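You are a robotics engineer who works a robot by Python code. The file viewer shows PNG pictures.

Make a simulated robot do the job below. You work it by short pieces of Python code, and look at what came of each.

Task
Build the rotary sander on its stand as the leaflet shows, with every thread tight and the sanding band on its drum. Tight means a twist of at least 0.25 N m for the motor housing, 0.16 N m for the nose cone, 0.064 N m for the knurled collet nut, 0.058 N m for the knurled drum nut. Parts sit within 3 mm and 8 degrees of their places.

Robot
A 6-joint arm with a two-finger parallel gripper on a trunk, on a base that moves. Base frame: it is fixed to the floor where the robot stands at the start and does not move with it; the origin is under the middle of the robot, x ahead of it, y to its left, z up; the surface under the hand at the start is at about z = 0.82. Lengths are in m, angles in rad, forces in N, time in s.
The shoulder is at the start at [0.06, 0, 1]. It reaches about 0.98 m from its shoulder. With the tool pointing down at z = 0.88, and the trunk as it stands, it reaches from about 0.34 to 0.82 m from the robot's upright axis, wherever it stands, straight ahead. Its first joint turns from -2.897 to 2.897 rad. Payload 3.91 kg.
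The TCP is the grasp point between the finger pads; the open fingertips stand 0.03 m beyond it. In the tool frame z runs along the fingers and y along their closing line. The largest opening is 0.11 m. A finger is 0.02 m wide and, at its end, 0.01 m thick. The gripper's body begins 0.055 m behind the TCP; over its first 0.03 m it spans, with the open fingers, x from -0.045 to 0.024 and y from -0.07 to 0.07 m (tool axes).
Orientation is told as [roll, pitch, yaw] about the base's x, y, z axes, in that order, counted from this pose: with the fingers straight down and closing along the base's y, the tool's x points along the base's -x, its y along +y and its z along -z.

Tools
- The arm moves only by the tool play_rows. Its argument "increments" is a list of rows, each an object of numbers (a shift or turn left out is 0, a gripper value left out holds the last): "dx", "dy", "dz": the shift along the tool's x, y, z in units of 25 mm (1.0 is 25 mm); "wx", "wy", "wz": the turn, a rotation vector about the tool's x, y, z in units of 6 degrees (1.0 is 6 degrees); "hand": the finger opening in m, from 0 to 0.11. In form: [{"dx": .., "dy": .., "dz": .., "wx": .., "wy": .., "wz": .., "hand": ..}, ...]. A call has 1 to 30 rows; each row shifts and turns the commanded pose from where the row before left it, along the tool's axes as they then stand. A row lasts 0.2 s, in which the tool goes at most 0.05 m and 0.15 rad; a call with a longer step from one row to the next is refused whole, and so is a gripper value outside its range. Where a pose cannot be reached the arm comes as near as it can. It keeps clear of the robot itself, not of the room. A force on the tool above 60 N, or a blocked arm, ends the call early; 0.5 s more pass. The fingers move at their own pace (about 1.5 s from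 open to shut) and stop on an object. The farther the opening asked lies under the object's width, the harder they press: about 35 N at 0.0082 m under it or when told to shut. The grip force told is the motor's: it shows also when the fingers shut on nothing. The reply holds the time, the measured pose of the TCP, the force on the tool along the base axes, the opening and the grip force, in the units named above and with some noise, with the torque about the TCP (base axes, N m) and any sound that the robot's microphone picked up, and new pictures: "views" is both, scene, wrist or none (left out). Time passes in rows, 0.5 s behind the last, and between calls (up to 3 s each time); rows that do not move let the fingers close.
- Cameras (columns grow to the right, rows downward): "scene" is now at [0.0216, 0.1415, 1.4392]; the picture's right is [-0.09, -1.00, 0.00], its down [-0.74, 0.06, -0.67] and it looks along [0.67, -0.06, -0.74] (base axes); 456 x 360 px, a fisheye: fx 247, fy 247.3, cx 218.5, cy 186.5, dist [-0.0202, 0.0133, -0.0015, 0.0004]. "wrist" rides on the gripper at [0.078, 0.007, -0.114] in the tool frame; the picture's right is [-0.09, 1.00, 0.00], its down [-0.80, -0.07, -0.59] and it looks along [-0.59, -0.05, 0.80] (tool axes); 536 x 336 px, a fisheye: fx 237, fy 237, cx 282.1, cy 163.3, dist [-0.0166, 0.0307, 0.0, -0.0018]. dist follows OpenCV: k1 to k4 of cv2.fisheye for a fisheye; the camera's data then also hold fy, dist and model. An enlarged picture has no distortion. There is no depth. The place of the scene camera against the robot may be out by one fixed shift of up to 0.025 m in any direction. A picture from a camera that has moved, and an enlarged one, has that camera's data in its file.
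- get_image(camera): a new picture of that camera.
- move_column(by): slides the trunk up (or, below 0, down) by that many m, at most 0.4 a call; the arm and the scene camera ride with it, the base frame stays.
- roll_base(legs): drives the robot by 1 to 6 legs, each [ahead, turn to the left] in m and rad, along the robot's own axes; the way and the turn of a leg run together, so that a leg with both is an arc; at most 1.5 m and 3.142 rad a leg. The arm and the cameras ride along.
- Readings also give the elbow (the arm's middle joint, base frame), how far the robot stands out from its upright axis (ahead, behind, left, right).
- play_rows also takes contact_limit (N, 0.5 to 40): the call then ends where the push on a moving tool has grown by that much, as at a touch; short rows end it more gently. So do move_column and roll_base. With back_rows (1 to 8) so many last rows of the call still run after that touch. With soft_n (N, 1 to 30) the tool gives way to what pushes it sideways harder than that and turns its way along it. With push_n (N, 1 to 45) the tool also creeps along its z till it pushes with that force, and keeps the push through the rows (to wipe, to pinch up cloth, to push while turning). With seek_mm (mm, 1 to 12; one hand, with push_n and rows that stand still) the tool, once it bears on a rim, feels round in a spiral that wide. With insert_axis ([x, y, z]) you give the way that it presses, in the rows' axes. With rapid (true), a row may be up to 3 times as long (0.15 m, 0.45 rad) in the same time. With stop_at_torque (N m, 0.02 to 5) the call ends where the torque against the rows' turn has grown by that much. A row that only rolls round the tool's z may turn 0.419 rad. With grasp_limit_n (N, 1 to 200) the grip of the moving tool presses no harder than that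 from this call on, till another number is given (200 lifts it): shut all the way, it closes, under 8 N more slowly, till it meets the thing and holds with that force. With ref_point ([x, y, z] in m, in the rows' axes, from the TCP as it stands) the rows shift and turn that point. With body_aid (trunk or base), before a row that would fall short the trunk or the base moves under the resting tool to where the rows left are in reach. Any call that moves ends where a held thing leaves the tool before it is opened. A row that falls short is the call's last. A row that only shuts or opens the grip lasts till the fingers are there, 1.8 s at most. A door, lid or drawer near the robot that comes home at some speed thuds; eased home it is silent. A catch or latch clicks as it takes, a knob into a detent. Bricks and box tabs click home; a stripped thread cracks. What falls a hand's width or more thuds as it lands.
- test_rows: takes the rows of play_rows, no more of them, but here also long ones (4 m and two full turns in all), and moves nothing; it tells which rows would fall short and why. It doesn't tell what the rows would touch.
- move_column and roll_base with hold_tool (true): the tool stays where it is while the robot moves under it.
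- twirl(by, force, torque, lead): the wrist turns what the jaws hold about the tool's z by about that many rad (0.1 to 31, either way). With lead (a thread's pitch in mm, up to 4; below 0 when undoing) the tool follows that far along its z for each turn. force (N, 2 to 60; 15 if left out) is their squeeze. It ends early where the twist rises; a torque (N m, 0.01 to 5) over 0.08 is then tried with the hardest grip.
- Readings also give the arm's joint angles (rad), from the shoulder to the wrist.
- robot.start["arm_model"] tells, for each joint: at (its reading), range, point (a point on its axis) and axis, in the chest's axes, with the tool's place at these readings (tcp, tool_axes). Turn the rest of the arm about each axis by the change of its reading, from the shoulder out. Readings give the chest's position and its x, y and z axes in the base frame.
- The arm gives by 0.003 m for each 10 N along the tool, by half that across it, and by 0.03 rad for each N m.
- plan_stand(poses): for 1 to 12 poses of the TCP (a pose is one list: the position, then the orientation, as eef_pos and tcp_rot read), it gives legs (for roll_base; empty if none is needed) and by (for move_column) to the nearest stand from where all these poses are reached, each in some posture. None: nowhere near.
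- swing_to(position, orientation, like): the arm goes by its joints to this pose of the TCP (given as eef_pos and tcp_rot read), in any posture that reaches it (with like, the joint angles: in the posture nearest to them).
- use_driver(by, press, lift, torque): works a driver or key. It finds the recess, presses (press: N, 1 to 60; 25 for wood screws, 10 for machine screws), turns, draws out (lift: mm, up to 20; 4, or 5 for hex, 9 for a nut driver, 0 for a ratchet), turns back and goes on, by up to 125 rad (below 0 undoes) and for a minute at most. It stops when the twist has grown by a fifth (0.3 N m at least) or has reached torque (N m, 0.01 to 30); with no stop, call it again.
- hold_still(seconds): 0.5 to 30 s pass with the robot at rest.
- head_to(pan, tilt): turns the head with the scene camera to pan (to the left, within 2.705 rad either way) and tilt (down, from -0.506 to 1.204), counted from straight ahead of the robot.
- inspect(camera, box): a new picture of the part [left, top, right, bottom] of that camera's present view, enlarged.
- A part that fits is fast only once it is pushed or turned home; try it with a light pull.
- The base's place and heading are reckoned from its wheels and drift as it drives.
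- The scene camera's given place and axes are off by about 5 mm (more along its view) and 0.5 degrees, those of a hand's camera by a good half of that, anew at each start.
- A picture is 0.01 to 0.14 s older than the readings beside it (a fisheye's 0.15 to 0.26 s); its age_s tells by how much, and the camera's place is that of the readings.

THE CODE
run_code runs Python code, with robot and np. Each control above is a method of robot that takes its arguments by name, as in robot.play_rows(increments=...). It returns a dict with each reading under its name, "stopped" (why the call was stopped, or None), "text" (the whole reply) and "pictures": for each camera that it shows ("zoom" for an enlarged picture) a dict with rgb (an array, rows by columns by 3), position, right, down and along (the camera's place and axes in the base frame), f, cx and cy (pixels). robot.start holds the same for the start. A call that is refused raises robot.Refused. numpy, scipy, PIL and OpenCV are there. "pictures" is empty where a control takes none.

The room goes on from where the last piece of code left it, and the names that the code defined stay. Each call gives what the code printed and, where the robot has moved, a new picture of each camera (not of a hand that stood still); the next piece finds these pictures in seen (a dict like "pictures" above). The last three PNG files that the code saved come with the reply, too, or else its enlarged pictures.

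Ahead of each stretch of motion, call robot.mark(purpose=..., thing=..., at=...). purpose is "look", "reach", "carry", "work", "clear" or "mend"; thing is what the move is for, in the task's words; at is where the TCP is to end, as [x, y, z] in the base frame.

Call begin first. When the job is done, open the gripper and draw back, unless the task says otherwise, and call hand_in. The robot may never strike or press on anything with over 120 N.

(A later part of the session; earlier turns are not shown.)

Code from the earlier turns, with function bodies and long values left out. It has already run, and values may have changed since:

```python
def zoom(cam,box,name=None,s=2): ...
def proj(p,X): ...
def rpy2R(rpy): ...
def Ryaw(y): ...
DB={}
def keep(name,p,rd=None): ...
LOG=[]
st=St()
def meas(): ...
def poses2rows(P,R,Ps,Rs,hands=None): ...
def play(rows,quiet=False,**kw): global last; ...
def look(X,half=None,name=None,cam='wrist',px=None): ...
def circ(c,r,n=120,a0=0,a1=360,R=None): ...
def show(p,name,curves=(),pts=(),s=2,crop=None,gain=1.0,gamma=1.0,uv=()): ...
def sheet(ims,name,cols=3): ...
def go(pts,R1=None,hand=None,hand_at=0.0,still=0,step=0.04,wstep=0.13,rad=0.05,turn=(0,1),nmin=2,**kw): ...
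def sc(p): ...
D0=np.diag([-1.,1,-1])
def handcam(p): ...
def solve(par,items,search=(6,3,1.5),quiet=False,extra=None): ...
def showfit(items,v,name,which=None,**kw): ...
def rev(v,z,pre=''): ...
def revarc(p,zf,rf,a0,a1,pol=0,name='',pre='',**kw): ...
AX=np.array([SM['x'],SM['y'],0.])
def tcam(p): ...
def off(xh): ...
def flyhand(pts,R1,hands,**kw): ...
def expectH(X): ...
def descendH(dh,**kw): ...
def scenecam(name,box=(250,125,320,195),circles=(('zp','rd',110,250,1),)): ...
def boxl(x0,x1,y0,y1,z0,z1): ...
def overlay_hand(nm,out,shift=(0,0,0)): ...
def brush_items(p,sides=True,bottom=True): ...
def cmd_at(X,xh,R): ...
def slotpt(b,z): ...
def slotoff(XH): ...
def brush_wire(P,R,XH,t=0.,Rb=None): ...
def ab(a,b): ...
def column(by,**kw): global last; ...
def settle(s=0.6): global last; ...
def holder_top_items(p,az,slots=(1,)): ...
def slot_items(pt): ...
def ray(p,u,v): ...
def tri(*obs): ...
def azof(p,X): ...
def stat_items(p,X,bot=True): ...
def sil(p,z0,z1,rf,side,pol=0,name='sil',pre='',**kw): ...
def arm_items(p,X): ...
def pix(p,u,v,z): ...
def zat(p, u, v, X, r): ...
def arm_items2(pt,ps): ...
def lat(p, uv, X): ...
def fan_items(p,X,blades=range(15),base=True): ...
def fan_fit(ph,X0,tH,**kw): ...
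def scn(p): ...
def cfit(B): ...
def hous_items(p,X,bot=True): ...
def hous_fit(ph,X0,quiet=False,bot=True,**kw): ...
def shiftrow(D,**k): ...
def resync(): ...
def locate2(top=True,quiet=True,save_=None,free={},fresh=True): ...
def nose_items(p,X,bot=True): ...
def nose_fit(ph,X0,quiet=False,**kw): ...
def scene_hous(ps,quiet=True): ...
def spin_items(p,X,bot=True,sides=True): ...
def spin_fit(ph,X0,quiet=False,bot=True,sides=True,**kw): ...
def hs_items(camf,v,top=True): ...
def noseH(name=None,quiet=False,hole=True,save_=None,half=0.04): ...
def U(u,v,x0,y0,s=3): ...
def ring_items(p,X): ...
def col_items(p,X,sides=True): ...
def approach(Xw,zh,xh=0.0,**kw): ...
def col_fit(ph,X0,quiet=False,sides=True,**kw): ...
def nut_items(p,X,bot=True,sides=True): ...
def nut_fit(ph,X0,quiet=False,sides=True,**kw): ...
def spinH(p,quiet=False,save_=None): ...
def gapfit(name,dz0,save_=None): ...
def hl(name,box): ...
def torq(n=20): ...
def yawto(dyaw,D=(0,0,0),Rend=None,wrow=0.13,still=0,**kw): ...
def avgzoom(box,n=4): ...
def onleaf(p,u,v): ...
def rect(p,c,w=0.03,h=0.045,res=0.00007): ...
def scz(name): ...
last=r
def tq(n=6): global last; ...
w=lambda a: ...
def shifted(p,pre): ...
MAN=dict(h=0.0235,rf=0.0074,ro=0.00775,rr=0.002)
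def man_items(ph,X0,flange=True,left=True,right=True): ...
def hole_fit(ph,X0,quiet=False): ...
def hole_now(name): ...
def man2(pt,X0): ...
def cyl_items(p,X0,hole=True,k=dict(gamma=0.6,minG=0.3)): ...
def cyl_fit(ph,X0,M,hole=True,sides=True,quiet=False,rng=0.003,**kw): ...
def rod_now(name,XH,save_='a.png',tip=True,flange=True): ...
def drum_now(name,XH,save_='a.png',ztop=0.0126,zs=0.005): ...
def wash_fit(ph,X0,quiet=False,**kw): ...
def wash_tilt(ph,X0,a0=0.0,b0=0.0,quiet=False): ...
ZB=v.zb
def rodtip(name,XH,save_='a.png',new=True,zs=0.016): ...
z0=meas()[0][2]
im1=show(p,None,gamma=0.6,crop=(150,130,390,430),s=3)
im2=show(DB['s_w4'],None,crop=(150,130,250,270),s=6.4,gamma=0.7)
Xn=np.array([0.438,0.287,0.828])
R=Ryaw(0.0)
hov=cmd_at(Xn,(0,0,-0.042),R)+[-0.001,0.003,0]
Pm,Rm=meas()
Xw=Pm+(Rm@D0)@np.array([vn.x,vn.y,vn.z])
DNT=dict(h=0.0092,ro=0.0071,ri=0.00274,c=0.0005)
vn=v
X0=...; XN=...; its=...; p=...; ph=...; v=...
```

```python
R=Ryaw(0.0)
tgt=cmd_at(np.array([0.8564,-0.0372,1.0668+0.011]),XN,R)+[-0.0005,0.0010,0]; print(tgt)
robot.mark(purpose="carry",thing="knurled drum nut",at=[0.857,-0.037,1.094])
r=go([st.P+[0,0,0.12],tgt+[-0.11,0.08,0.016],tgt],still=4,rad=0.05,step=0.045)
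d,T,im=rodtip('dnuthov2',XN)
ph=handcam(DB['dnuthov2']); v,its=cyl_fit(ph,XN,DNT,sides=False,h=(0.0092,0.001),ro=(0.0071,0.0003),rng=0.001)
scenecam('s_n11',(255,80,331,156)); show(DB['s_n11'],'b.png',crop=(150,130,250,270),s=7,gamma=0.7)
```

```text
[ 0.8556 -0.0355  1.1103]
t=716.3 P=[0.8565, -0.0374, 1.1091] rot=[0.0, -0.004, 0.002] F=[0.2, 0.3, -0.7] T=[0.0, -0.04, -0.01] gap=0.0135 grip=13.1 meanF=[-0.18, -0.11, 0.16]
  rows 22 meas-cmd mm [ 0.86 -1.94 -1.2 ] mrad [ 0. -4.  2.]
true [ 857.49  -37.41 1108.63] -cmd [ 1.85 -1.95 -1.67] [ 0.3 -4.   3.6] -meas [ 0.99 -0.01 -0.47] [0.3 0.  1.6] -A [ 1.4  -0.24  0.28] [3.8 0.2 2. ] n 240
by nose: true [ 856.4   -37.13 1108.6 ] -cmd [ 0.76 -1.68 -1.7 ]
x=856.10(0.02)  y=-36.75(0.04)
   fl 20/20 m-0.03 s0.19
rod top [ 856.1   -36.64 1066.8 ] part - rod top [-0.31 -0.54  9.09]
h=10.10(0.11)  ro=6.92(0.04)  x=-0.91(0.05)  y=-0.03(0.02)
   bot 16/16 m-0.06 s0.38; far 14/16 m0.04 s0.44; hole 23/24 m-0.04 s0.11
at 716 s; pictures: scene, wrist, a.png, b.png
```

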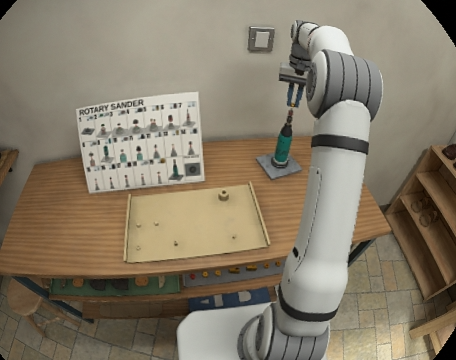

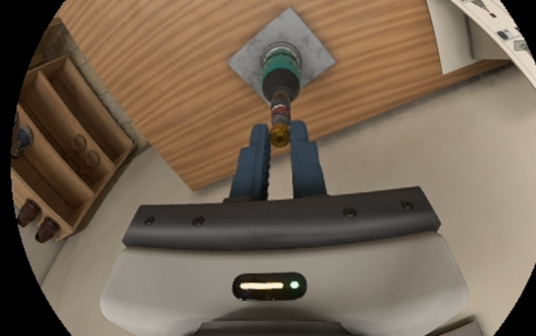

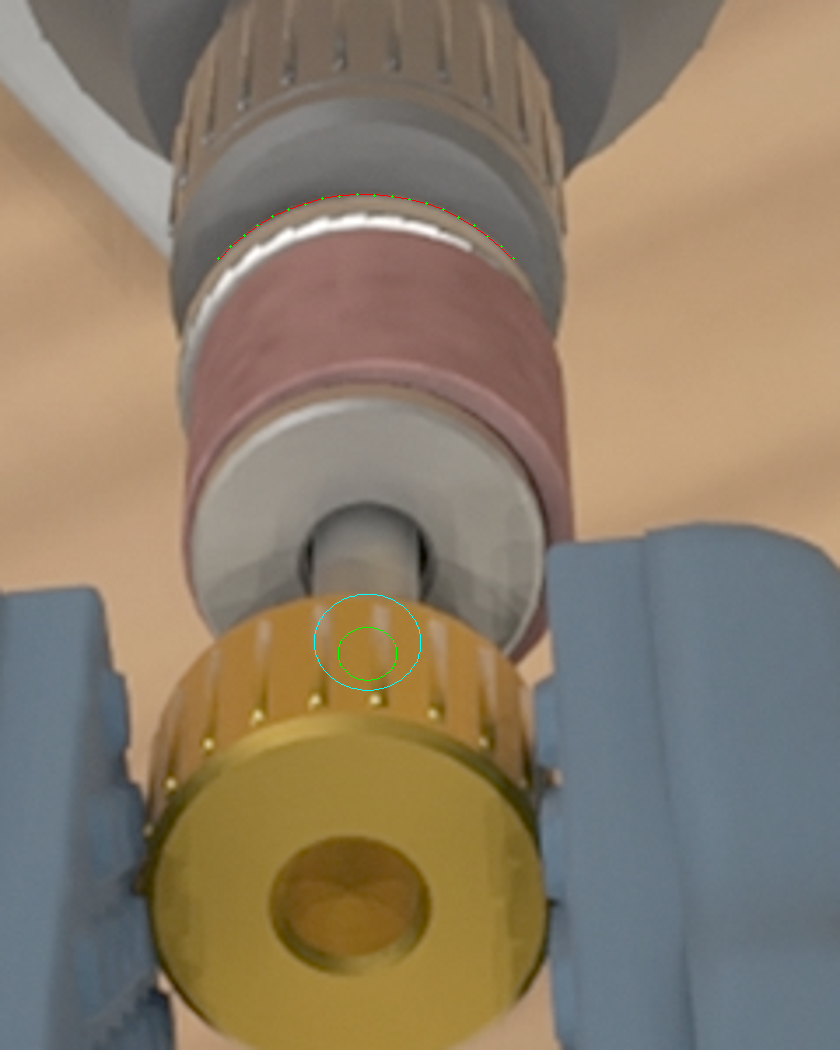

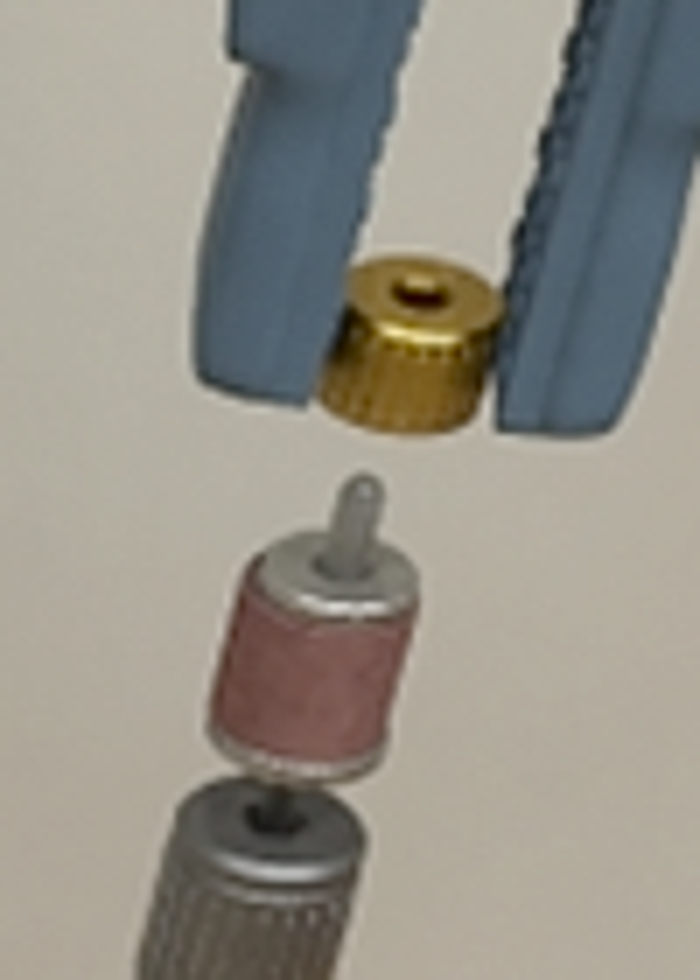

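```python
XN=np.array([-0.0009,-0.00003,-0.0327]); z0=meas()[0][2]
P1=st.P+[0.0002,0.0006,0]
Ps=np.array([P1+[0,0,-z] for z in list(np.arange(0.002,0.007,0.002))+list(np.arange(0.0074,0.021,0.001))])
r=play(poses2rows(st.P,st.R,Ps,[st.R]*len(Ps),[None]*len(Ps))+[{'dx':0.0}],contact_limit=3)
Pm,Rm=meas(); st.P=np.array([P1[0],P1[1],Pm[2]]) if r['stopped'] else Ps[-1]; print('sank',(z0-Pm[2])*1000)
d,T,im=rodtip('dnutin',XN)
scenecam('s_n12',(255,80,331,156)); show(DB['s_n12'],'b.png',crop=(150,130,250,270),s=7,gamma=0.7)
```

```text
t=718.5 P=[0.8563, -0.0377, 1.0992] rot=[0.0, -0.004, 0.002] F=[0.2, 0.6, -0.9] T=[0.0, -0.01, 0.05] gap=0.0135 grip=12.8 STOP:stopped in row 8: the force on the tool changed by as much as was asked; the commanded pose now lies on the row's line, as far along as the tool got
sank 9.90000000000002
true [ 858.57  -37.56 1099.34] -cmd [ 2.73 -2.71  0.14] [-0.2 -4.4  3.6] -meas [2.27 0.14 0.14] [-0.2 -0.4  1.6] -A [ 1.14  1.53 -0.44] [3.  0.1 2.8] n 242
by nose: true [ 857.77  -37.46 1099.31] -cmd [ 1.93 -2.61  0.11]
x=856.48(0.08)  y=-36.19(0.15)
   fl 4/20 m0.02 s0.52
rod top [ 856.48  -36.07 1066.8 ] part - rod top [ 0.52 -1.42 -0.19]
at 718 s; pictures: scene, wrist, a.png, b.png
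```

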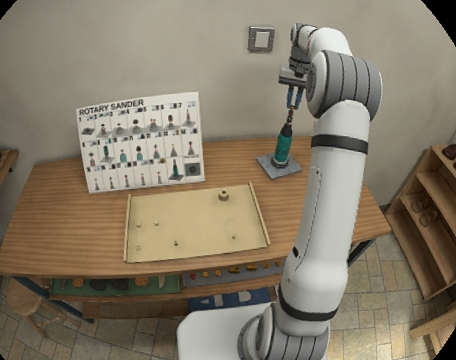

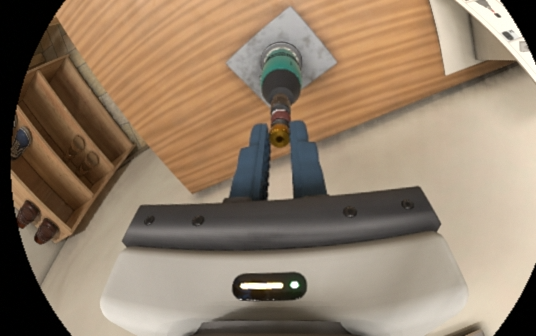

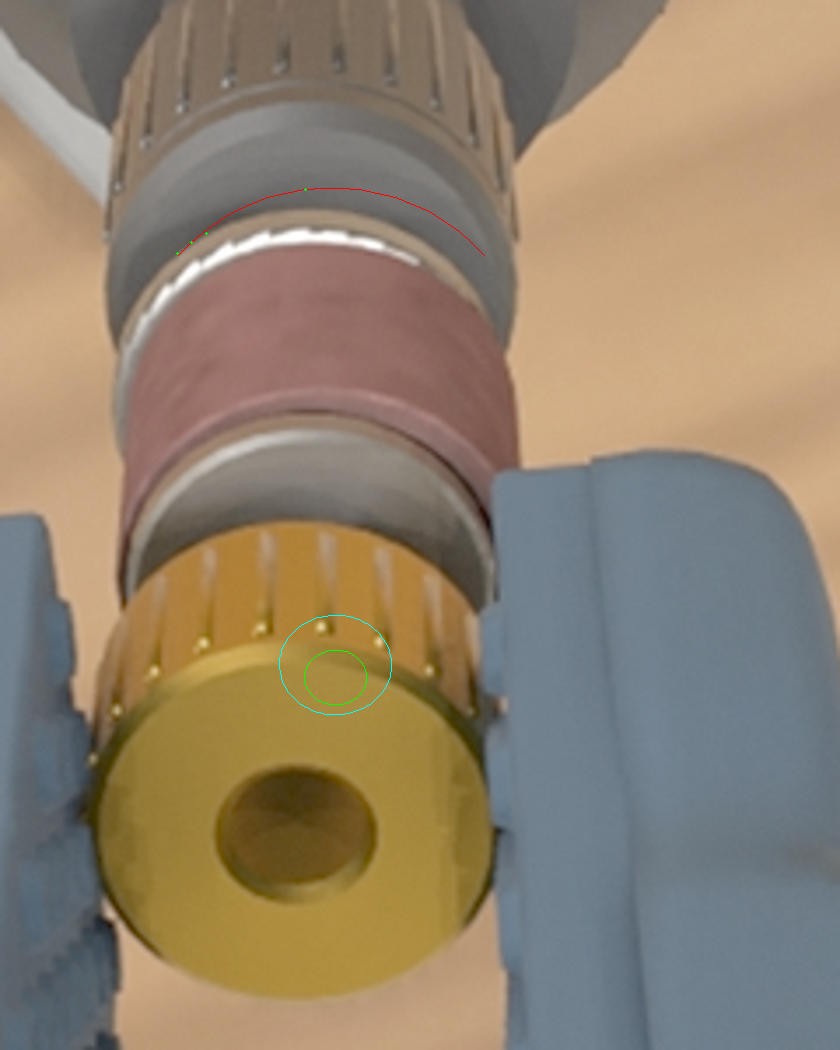

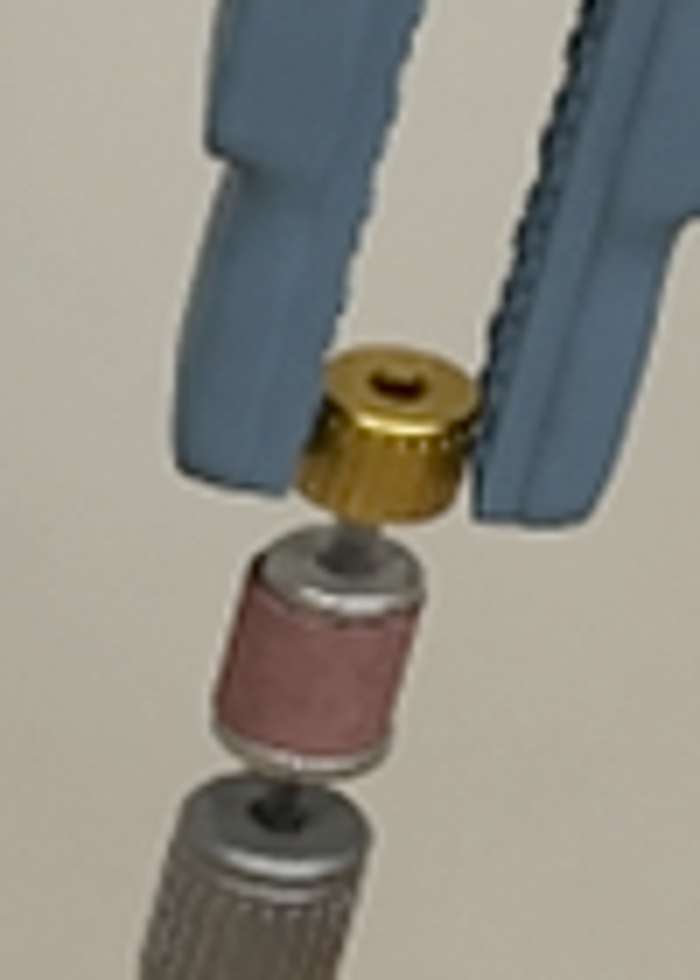

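```python
def rodtip(name,XH,save_='a.png',new=True):
    if new: noseH(hole=False,quiet=True); look([AX[0],AX[1],1.064],0.02,name)
    pt=tcam(DB[name]); X0=np.array([0.8563,-0.0366,1.0437]); a=azof(pt,X0)
    par={**MAN,'h':0.0231,'x':(X0[0],0.002),'y':(X0[1],0.002),'z':1.0437,'a':0.0,'b':0.0}
    its=[revarc(pt,ZB,0.00783,a-55,a+55,-1,'fl',n=22,ch=[1,0,-1],gamma=0.7,minG=0.2)]
    v=solve(par,its,(12,5,2,1.2))
    B=rev(v,0); T=B+(B-np.array([AX[0],AX[1],0.84]))/(B[2]-0.84)*0.0231; d=st.tP+st.tR@XH-T; print('rod top',np.round(T*1000,2),'part - rod top',np.round(d*1000,2))
    im=show(pt,save_,[i.fun(v) for i in its]+[circ(T,0.0011),circ(T-[0,0,0.0009],0.002)],uv=[i.E for i in its],crop=(150,130,390,430),s=3.5,gamma=0.6); return d,T,im
d,T,im=rodtip('dnutin',XN,new=False)
ph=handcam(DB['dnutin']); v,its=cyl_fit(ph,XN,DNT,sides=False,h=(0.010,0.001),ro=(0.007,0.0003),rng=0.001)
```

```text
x=857.19(0.02)  y=-37.15(0.04)
   fl 22/22 m-0.04 s0.25
rod top [ 857.34  -37.23 1066.8 ] part - rod top [-0.35 -0.26 -0.19]
h=10.18(0.11)  ro=6.89(0.04)  x=-0.97(0.05)  y=-0.03(0.02)
   bot 16/16 m-0.04 s0.36; far 14/16 m0.08 s0.31; hole 24/24 m0.02 s0.28
at 718 s; pictures: a.png
```

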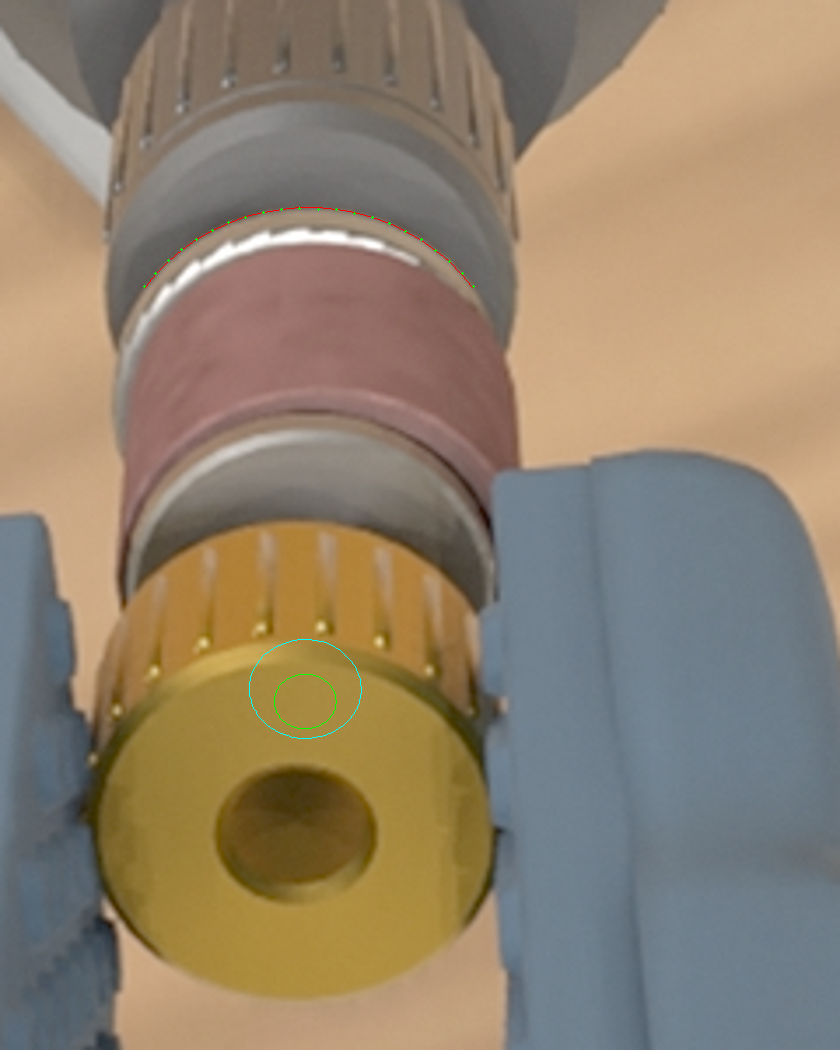

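```python
z0=meas()[0][2]
P1=st.P+[-0.0005,0.0007,0]
Ps=np.array([P1+[0,0,-z] for z in np.arange(0.0,0.0105,0.0007)])
r=play(poses2rows(st.P,st.R,Ps,[st.R]*len(Ps),[None]*len(Ps))+[{'dx':0.0}],contact_limit=3.5)
Pm,Rm=meas(); st.P=np.array([P1[0],P1[1],Pm[2]]) if r['stopped'] else Ps[-1]; print('sank',(z0-Pm[2])*1000)
d,T,im=rodtip('dnutin2',XN)
scenecam('s_n13',(255,80,331,156)); show(DB['s_n13'],'b.png',crop=(150,130,250,270),s=7,gamma=0.7)
```

```text
t=721.6 P=[0.8543, -0.0374, 1.0946] rot=[0.0, -0.004, 0.002] F=[0.7, -0.8, 0.9] T=[0.02, 0.0, -0.01] gap=0.0135 grip=12.3 STOP:stopped in row 13: the force on the tool changed by as much as was asked; the commanded pose now lies on the row's line, as far along as the tool got
sank 4.5999999999999375
true [ 857.24  -37.12 1094.75] -cmd [ 1.9  -2.96  0.15] [ 0.4 -4.6  3.6] -meas [2.94 0.28 0.15] [ 0.4 -0.6  1.6] -A [-0.02 -0.05  0.99] [ 2.  -1.4  2.3] n 230
by nose: true [ 856.32  -36.84 1094.7 ] -cmd [ 0.98 -2.68  0.1 ]
x=856.52(0.02)  y=-36.82(0.04)
   fl 22/22 m0.00 s0.28
rod top [ 856.6   -36.87 1066.8 ] part - rod top [-1.05 -0.   -4.8 ]
at 722 s; pictures: scene, wrist, a.png, b.png
```

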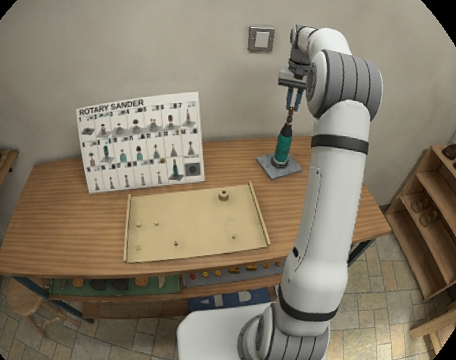

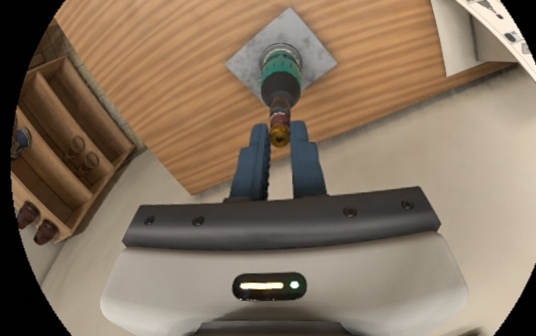

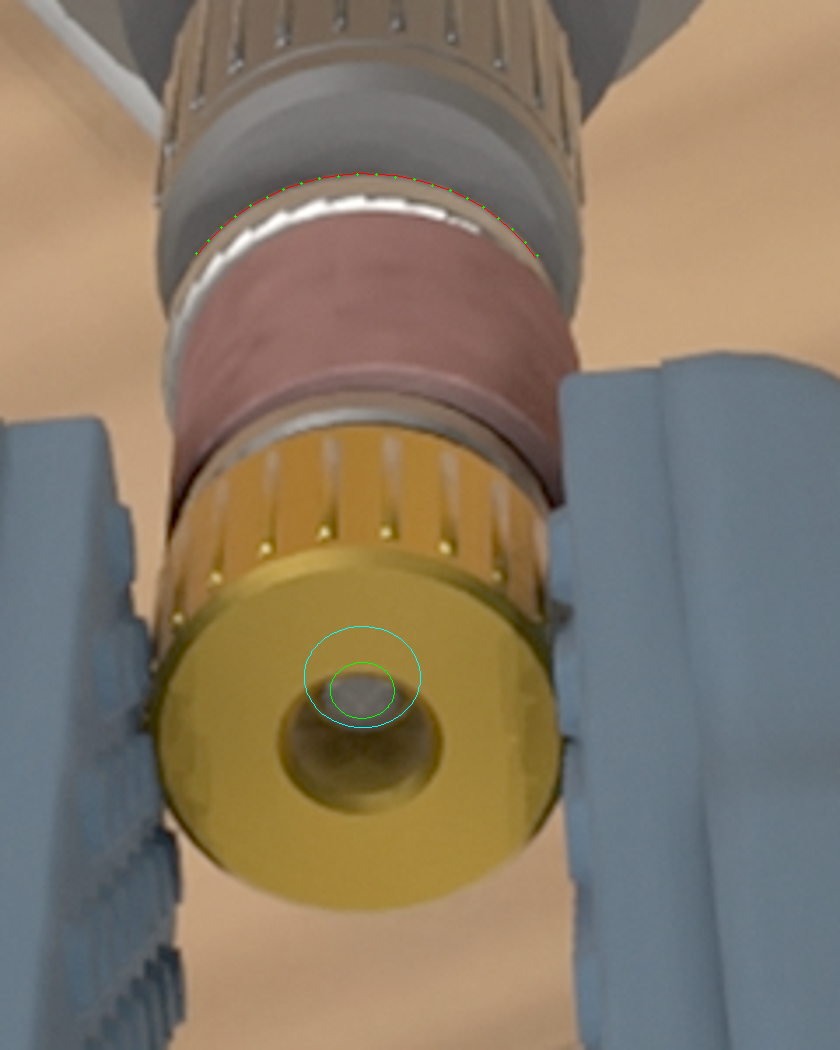

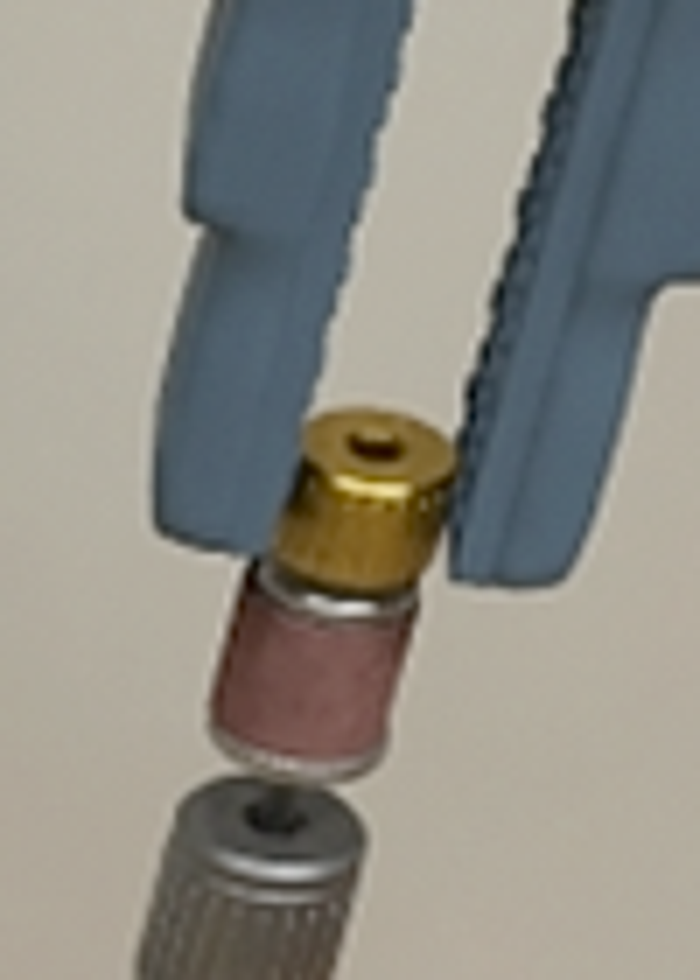

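```python
robot.mark(purpose="work",thing="knurled drum nut",at=[0.856,-0.037,1.091])
z0=meas()[0][2]
rows=[{'wz':w(a)} for a in [0.1,0.2]+[0.3]*7+[0.25,0.12]]+[{'dx':0.0}]*2
r=play(rows,push_n=3,stop_at_torque=0.09,ref_point=[0.0009,0,0.028]); print(last['joint angles'],'sank',(z0-meas()[0][2])*1000)
resync(); st.R=rpy2R(last['tcp_rot'])
p=look([AX[0],AX[1],1.06],0.02,'dn1'); show(p,'a.png',gamma=0.6,crop=(150,130,390,430),s=3.5)
scenecam('s_n14',(255,80,331,156)); show(DB['s_n14'],'b.png',crop=(150,130,250,270),s=7,gamma=0.7)
```

```text
t=724.6 P=[0.8547, -0.0374, 1.091] rot=[0.003, 0.007, -2.775] F=[-0.1, 0.4, 2.6] T=[0.0, 0.0, -0.01] gap=0.0135 grip=12.9 meanF=[-0.21, -0.1, 0.97] | heard: pop
[0.271, 0.572, 0.0, 1.154, -0.002, 1.41, 2.843] sank 3.6000000000000476
at 725 s; pictures: scene, wrist, a.png, b.png
```

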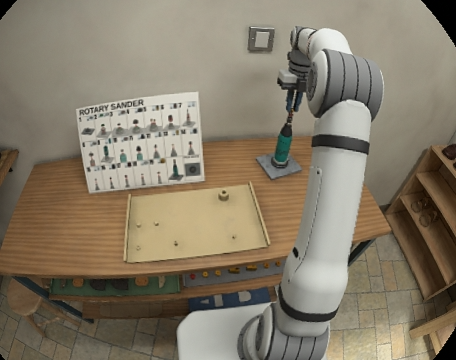

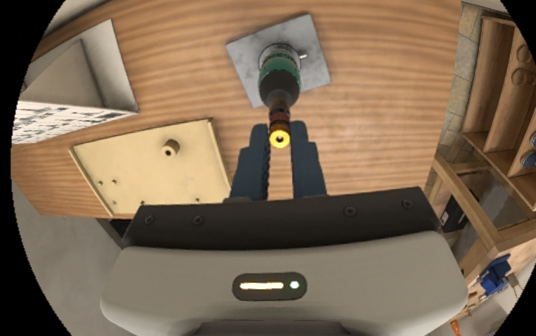

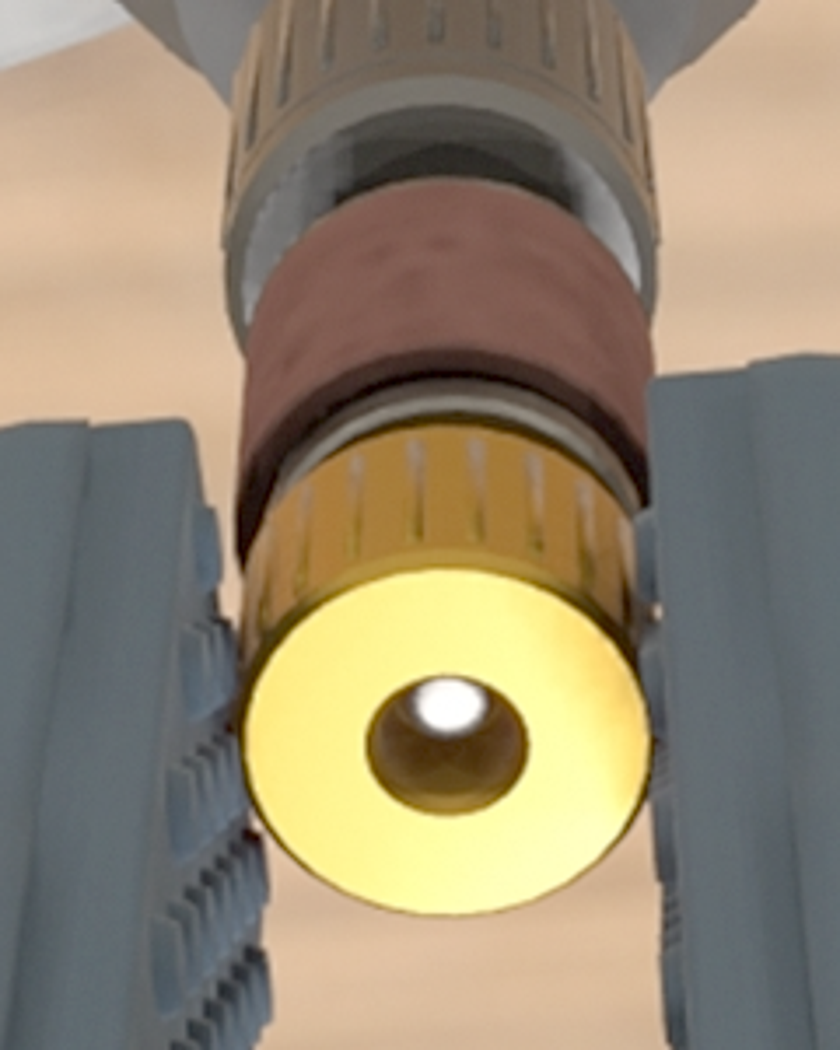

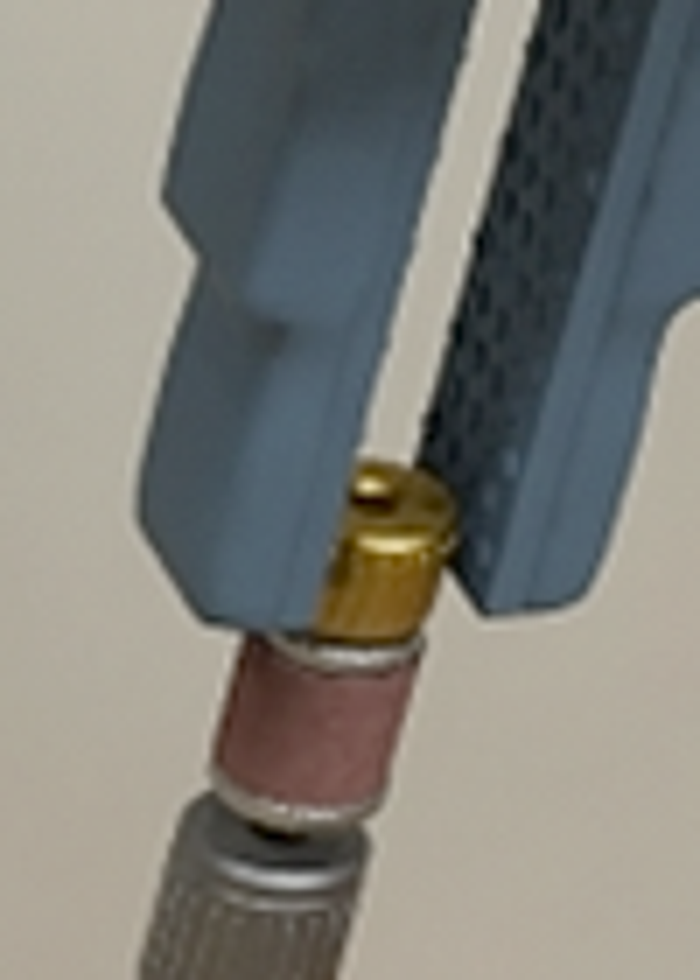

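```python
robot.mark(purpose="mend",thing="mandrel",at=[0.855,-0.037,1.094])
tq(2)
ps=scz('s_n15'); 
r=robot.get_image(camera='scene')['pictures']['scene']
def scz2(name):
    ps=[zoom('scene',[278,97,316,135]) for _ in range(3)]; p=dict(ps[0]); p['rgb']=np.mean([q['rgb'].astype(float) for q in ps],0).astype(np.uint8); return keep(name,p)
p=sc(scz2('s_n15')); 
ims=[]
for nm in ['s_n13','s_n15']:
    p=sc(DB[nm]); u,v=proj(p,np.array([AX[0],AX[1],1.05])); k=p['f']/1500
    cur=[circ([AX[0],AX[1]+0.0012,z],r_) for z,r_ in[(1.0357,0.0077),(1.0437-0.0009,0.0078),(1.0583,0.0065),(1.072,0.0065)]]
    ims.append(show(p,None,cur,crop=(u-30*k,v-55*k,u+30*k,v+50*k),s=9/k,gamma=0.7))
sheet(ims,'a.png',2); print(LOG[-1])
```

```text
Tz [-0.01  0.01] mean [0. 0. 0.] F [0.4 0.1 2.5] [-0.4  0.3  3.3] z [0.8546, -0.0374, 1.091]
time: 724.6
eef_pos: [0.8547, -0.0374, 1.091]
tcp_rot: [0.003, 0.007, -2.775]
wrist_force: [-0.1, 0.4, 2.6]
mean force: [-0.21, -0.1, 0.97]
ft_torque: [0.0, 0.0, -0.01]
finger_gap: 0.0135
grip_force: 12.9
joint angles: [0.271, 0.572, 0.0, 1.154, -0.002, 1.41, 2.843]
elbow: [0.4833, -0.065, 1.3174]
joints allow a turn about the tool's z of: [0.175, -5.76]
trunk travel left (down, up): [-0.425, 0.185]
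robot x, y, heading: [0.1775, -0.1023, 0.343]
stands out: [0.761, 0.26, 0.263, 0.263]
chest position: [0.1774, -0.1009, 1.0003]
chest axes: [[0.9426, 0.3338, 0.0], [-0.3338, 0.9426, 0.0], [0.0, 0.0, 1.0]]
head pan, tilt: [-0.087, 0.831]
heard: pop
at 726 s; pictures: scene, wrist, a.png
```

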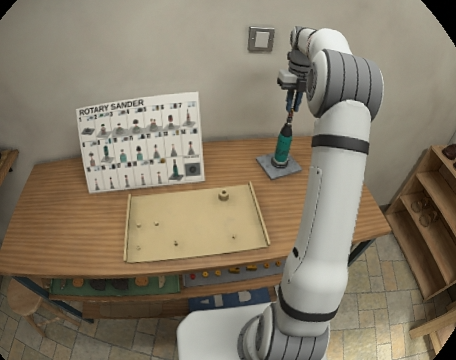

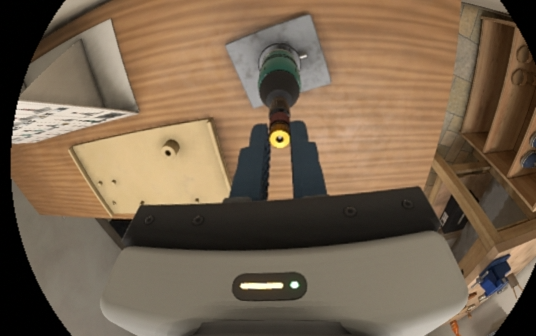

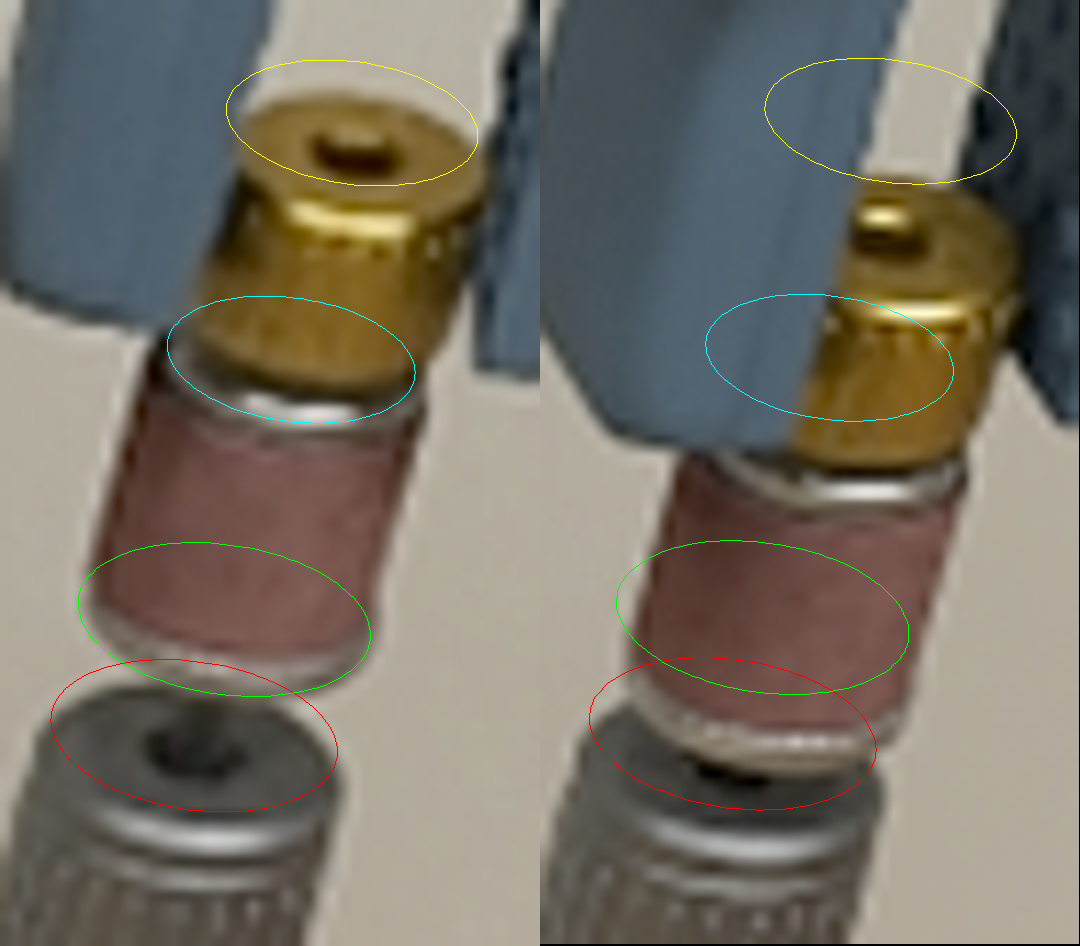

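```python
r=play([{'dz':-0.03}]*8+[{'dx':0.0}]*3)
def side(names,fn='a.png'):
    ims=[]
    for nm in names:
        p=sc(DB[nm]); u,v=proj(p,np.array([AX[0],AX[1],1.05])); k=p['f']/1500
        cur=[circ([AX[0],AX[1]+0.0012,z],r_) for z,r_ in[(1.0357,0.0077),(1.0437-0.0009,0.0078)]]
        ims.append(show(p,None,cur,crop=(u-30*k,v-55*k,u+30*k,v+50*k),s=8/k,gamma=0.7))
    sheet(ims,fn,len(names))
scz2('s_n16'); side(['s_n13','s_n15','s_n16'])
p=look([AX[0],AX[1],1.06],0.02,'dn2'); show(p,'b.png',gamma=0.6,crop=(150,130,390,430),s=3.5)
```

```text
t=727.9 P=[0.8532, -0.0372, 1.0952] rot=[0.003, 0.005, -2.773] F=[0.0, -1.0, -1.0] T=[0.01, 0.0, -0.03] gap=0.0135 grip=12.7 meanF=[-0.03, -0.1, -0.06]
at 728 s; pictures: scene, wrist, a.png, b.png
```

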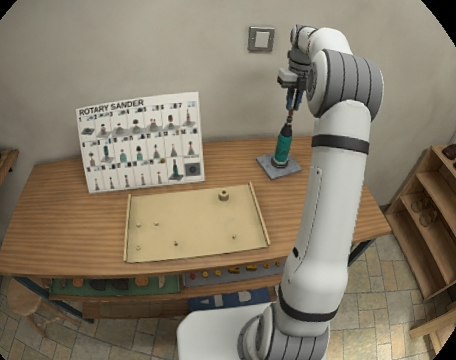

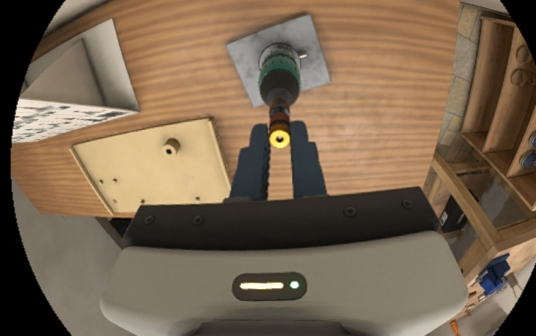

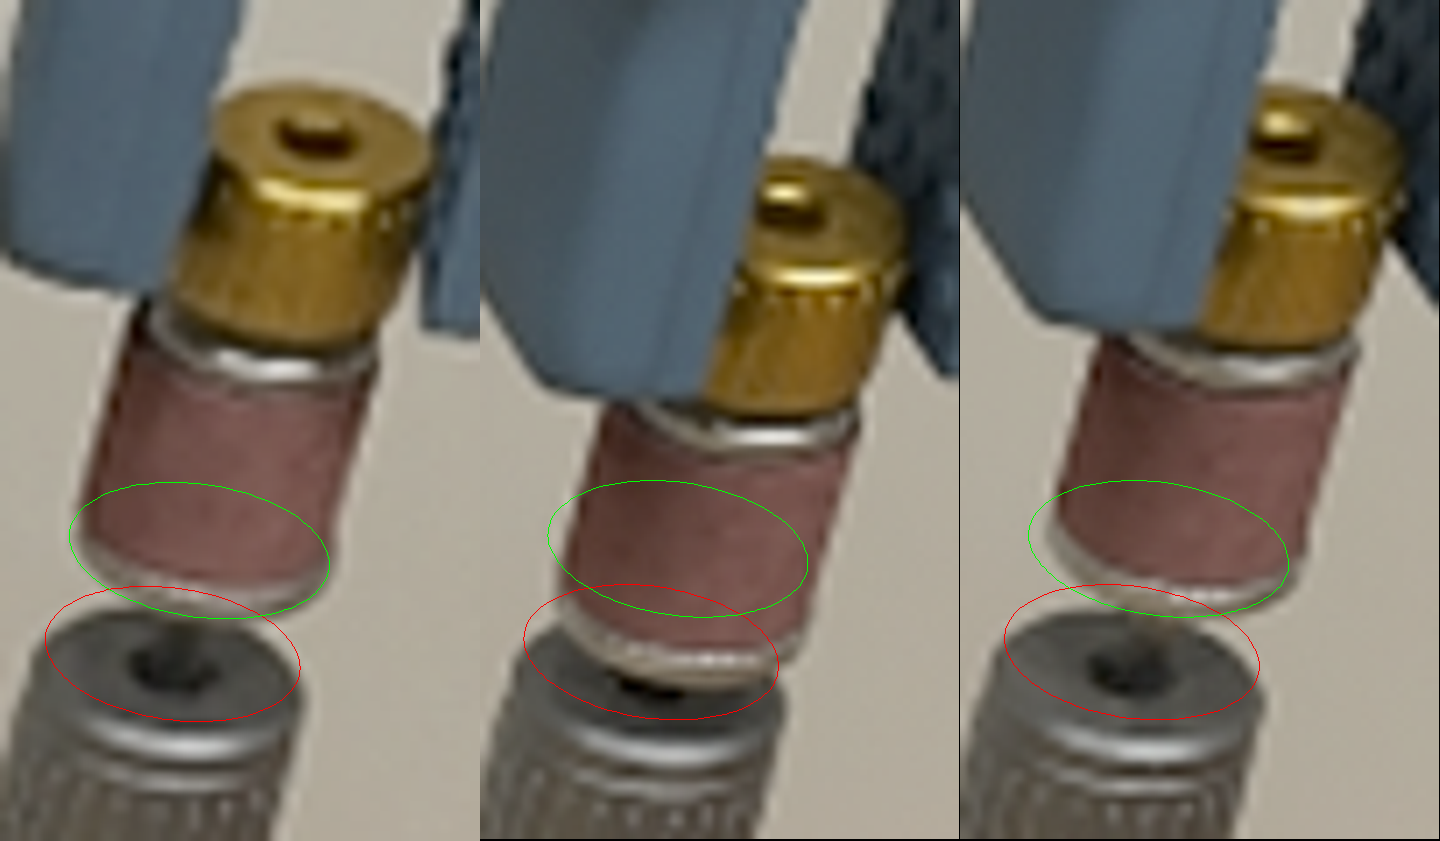

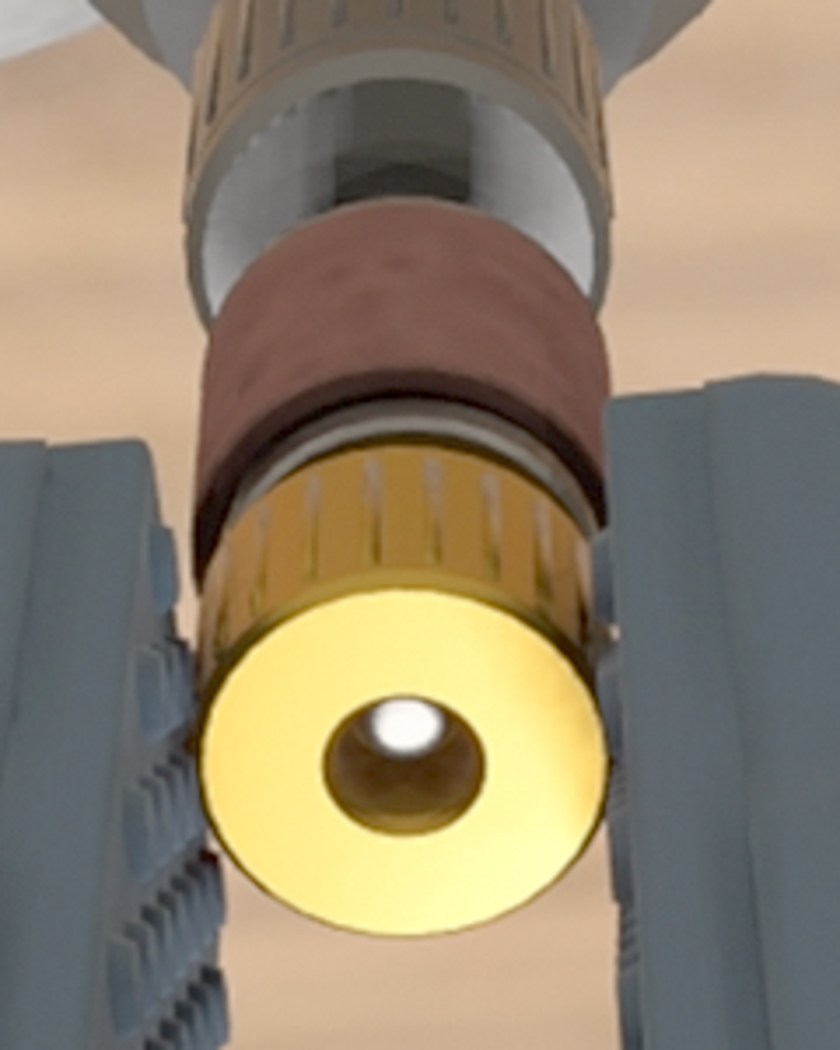

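```python
resync(); st.R=rpy2R(last['tcp_rot'])
v2=noseH(hole=False,save_='a.png')
ph=handcam(DB['dn2']); DNT=dict(h=0.0101,ro=0.00695,ri=0.00274,c=0.0005)
v,its=cyl_fit(ph,XN,DNT,sides=False,rng=0.001); XN2=np.array([v.x,v.y,v.z]); off(XN2)
print(np.round(st.tR,4))
```

```text
true [ 852.14  -32.31 1096.17] -cmd [-0.06  3.29  0.97] [-21.2  -0.6   2.5] -meas [-1.06  4.89  0.97] [-21.2  -0.6   2.5] -A [-3.33  5.02  2.48] [-20.   -1.5   2.4] n 213
ro=20.81(0.04)  x=-2.43(0.08)  y=-0.47(0.02)  z=-128.67(0.24)
   top 40/40 m-0.02 s0.22; bot 37/42 m0.05 s0.54
by nose: true [ 852.97  -37.57 1096.16] -cmd [ 0.77 -1.97  0.96]
x=-0.84(0.01)  y=0.04(0.02)
   bot 15/16 m0.05 s0.31; far 16/16 m0.32 s0.18; hole 24/24 m0.04 s0.27
  part - axis: -1.85 -0.96  z 1063.47
[[-0.9328  0.3603 -0.0057]
 [-0.3603 -0.9328  0.001 ]
 [-0.005   0.003   1.    ]]
at 728 s; pictures: a.png
```

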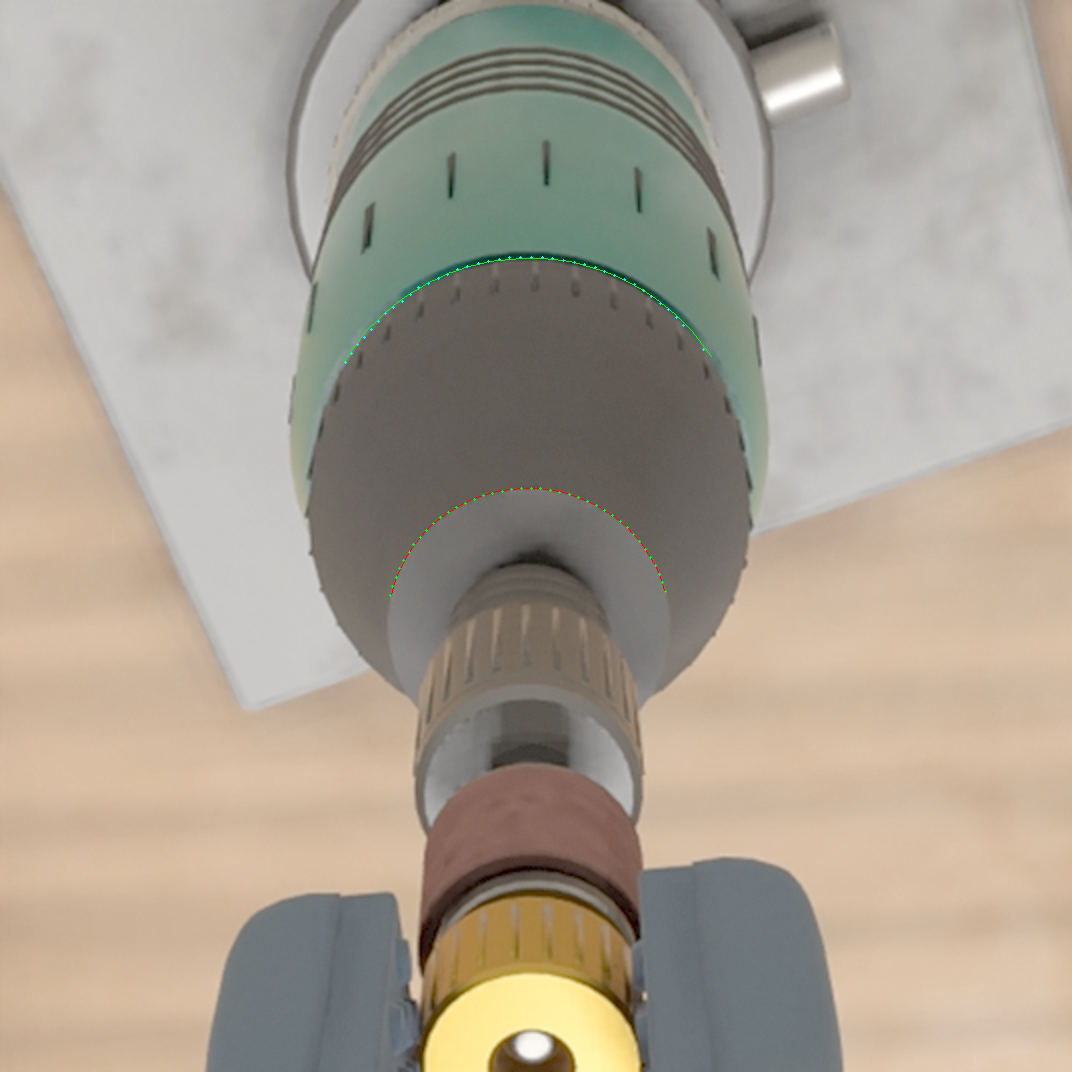

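```python
P1=st.P+[0.0012,0.0009,0]
r=go([P1+[0,0,0.002],P1+[0,0,0.0055]],step=0.0015,rad=0.0005,still=3)
v2=noseH(hole=False,quiet=True); off(XN2)
scz2('s_n17'); side(['s_n13','s_n16','s_n17'])
```

```text
t=730.0 P=[0.8552, -0.0358, 1.1023] rot=[0.003, 0.005, -2.773] F=[-0.2, 0.4, -0.3] T=[-0.03, 0.02, 0.01] gap=0.0135 grip=12.4 meanF=[-0.03, -0.43, -0.02]
  rows 10 meas-cmd mm [ 1.8 -1.1  1.6] mrad [0. 0. 0.]
true [ 853.23  -31.62 1102.77] -cmd [-0.17  3.08  2.07] [-21.5   0.8   3.1] -meas [-1.97  4.18  0.47] [-21.5   0.8   3.1] -A [-3.14  4.89  1.29] [-20.2  -0.1   3.4] n 212
by nose: true [ 852.89  -37.28 1102.84] -cmd [-0.51 -2.58  2.14]
  part - axis: -1.93 -0.66  z 1070.14
at 730 s; pictures: scene, wrist, a.png
```

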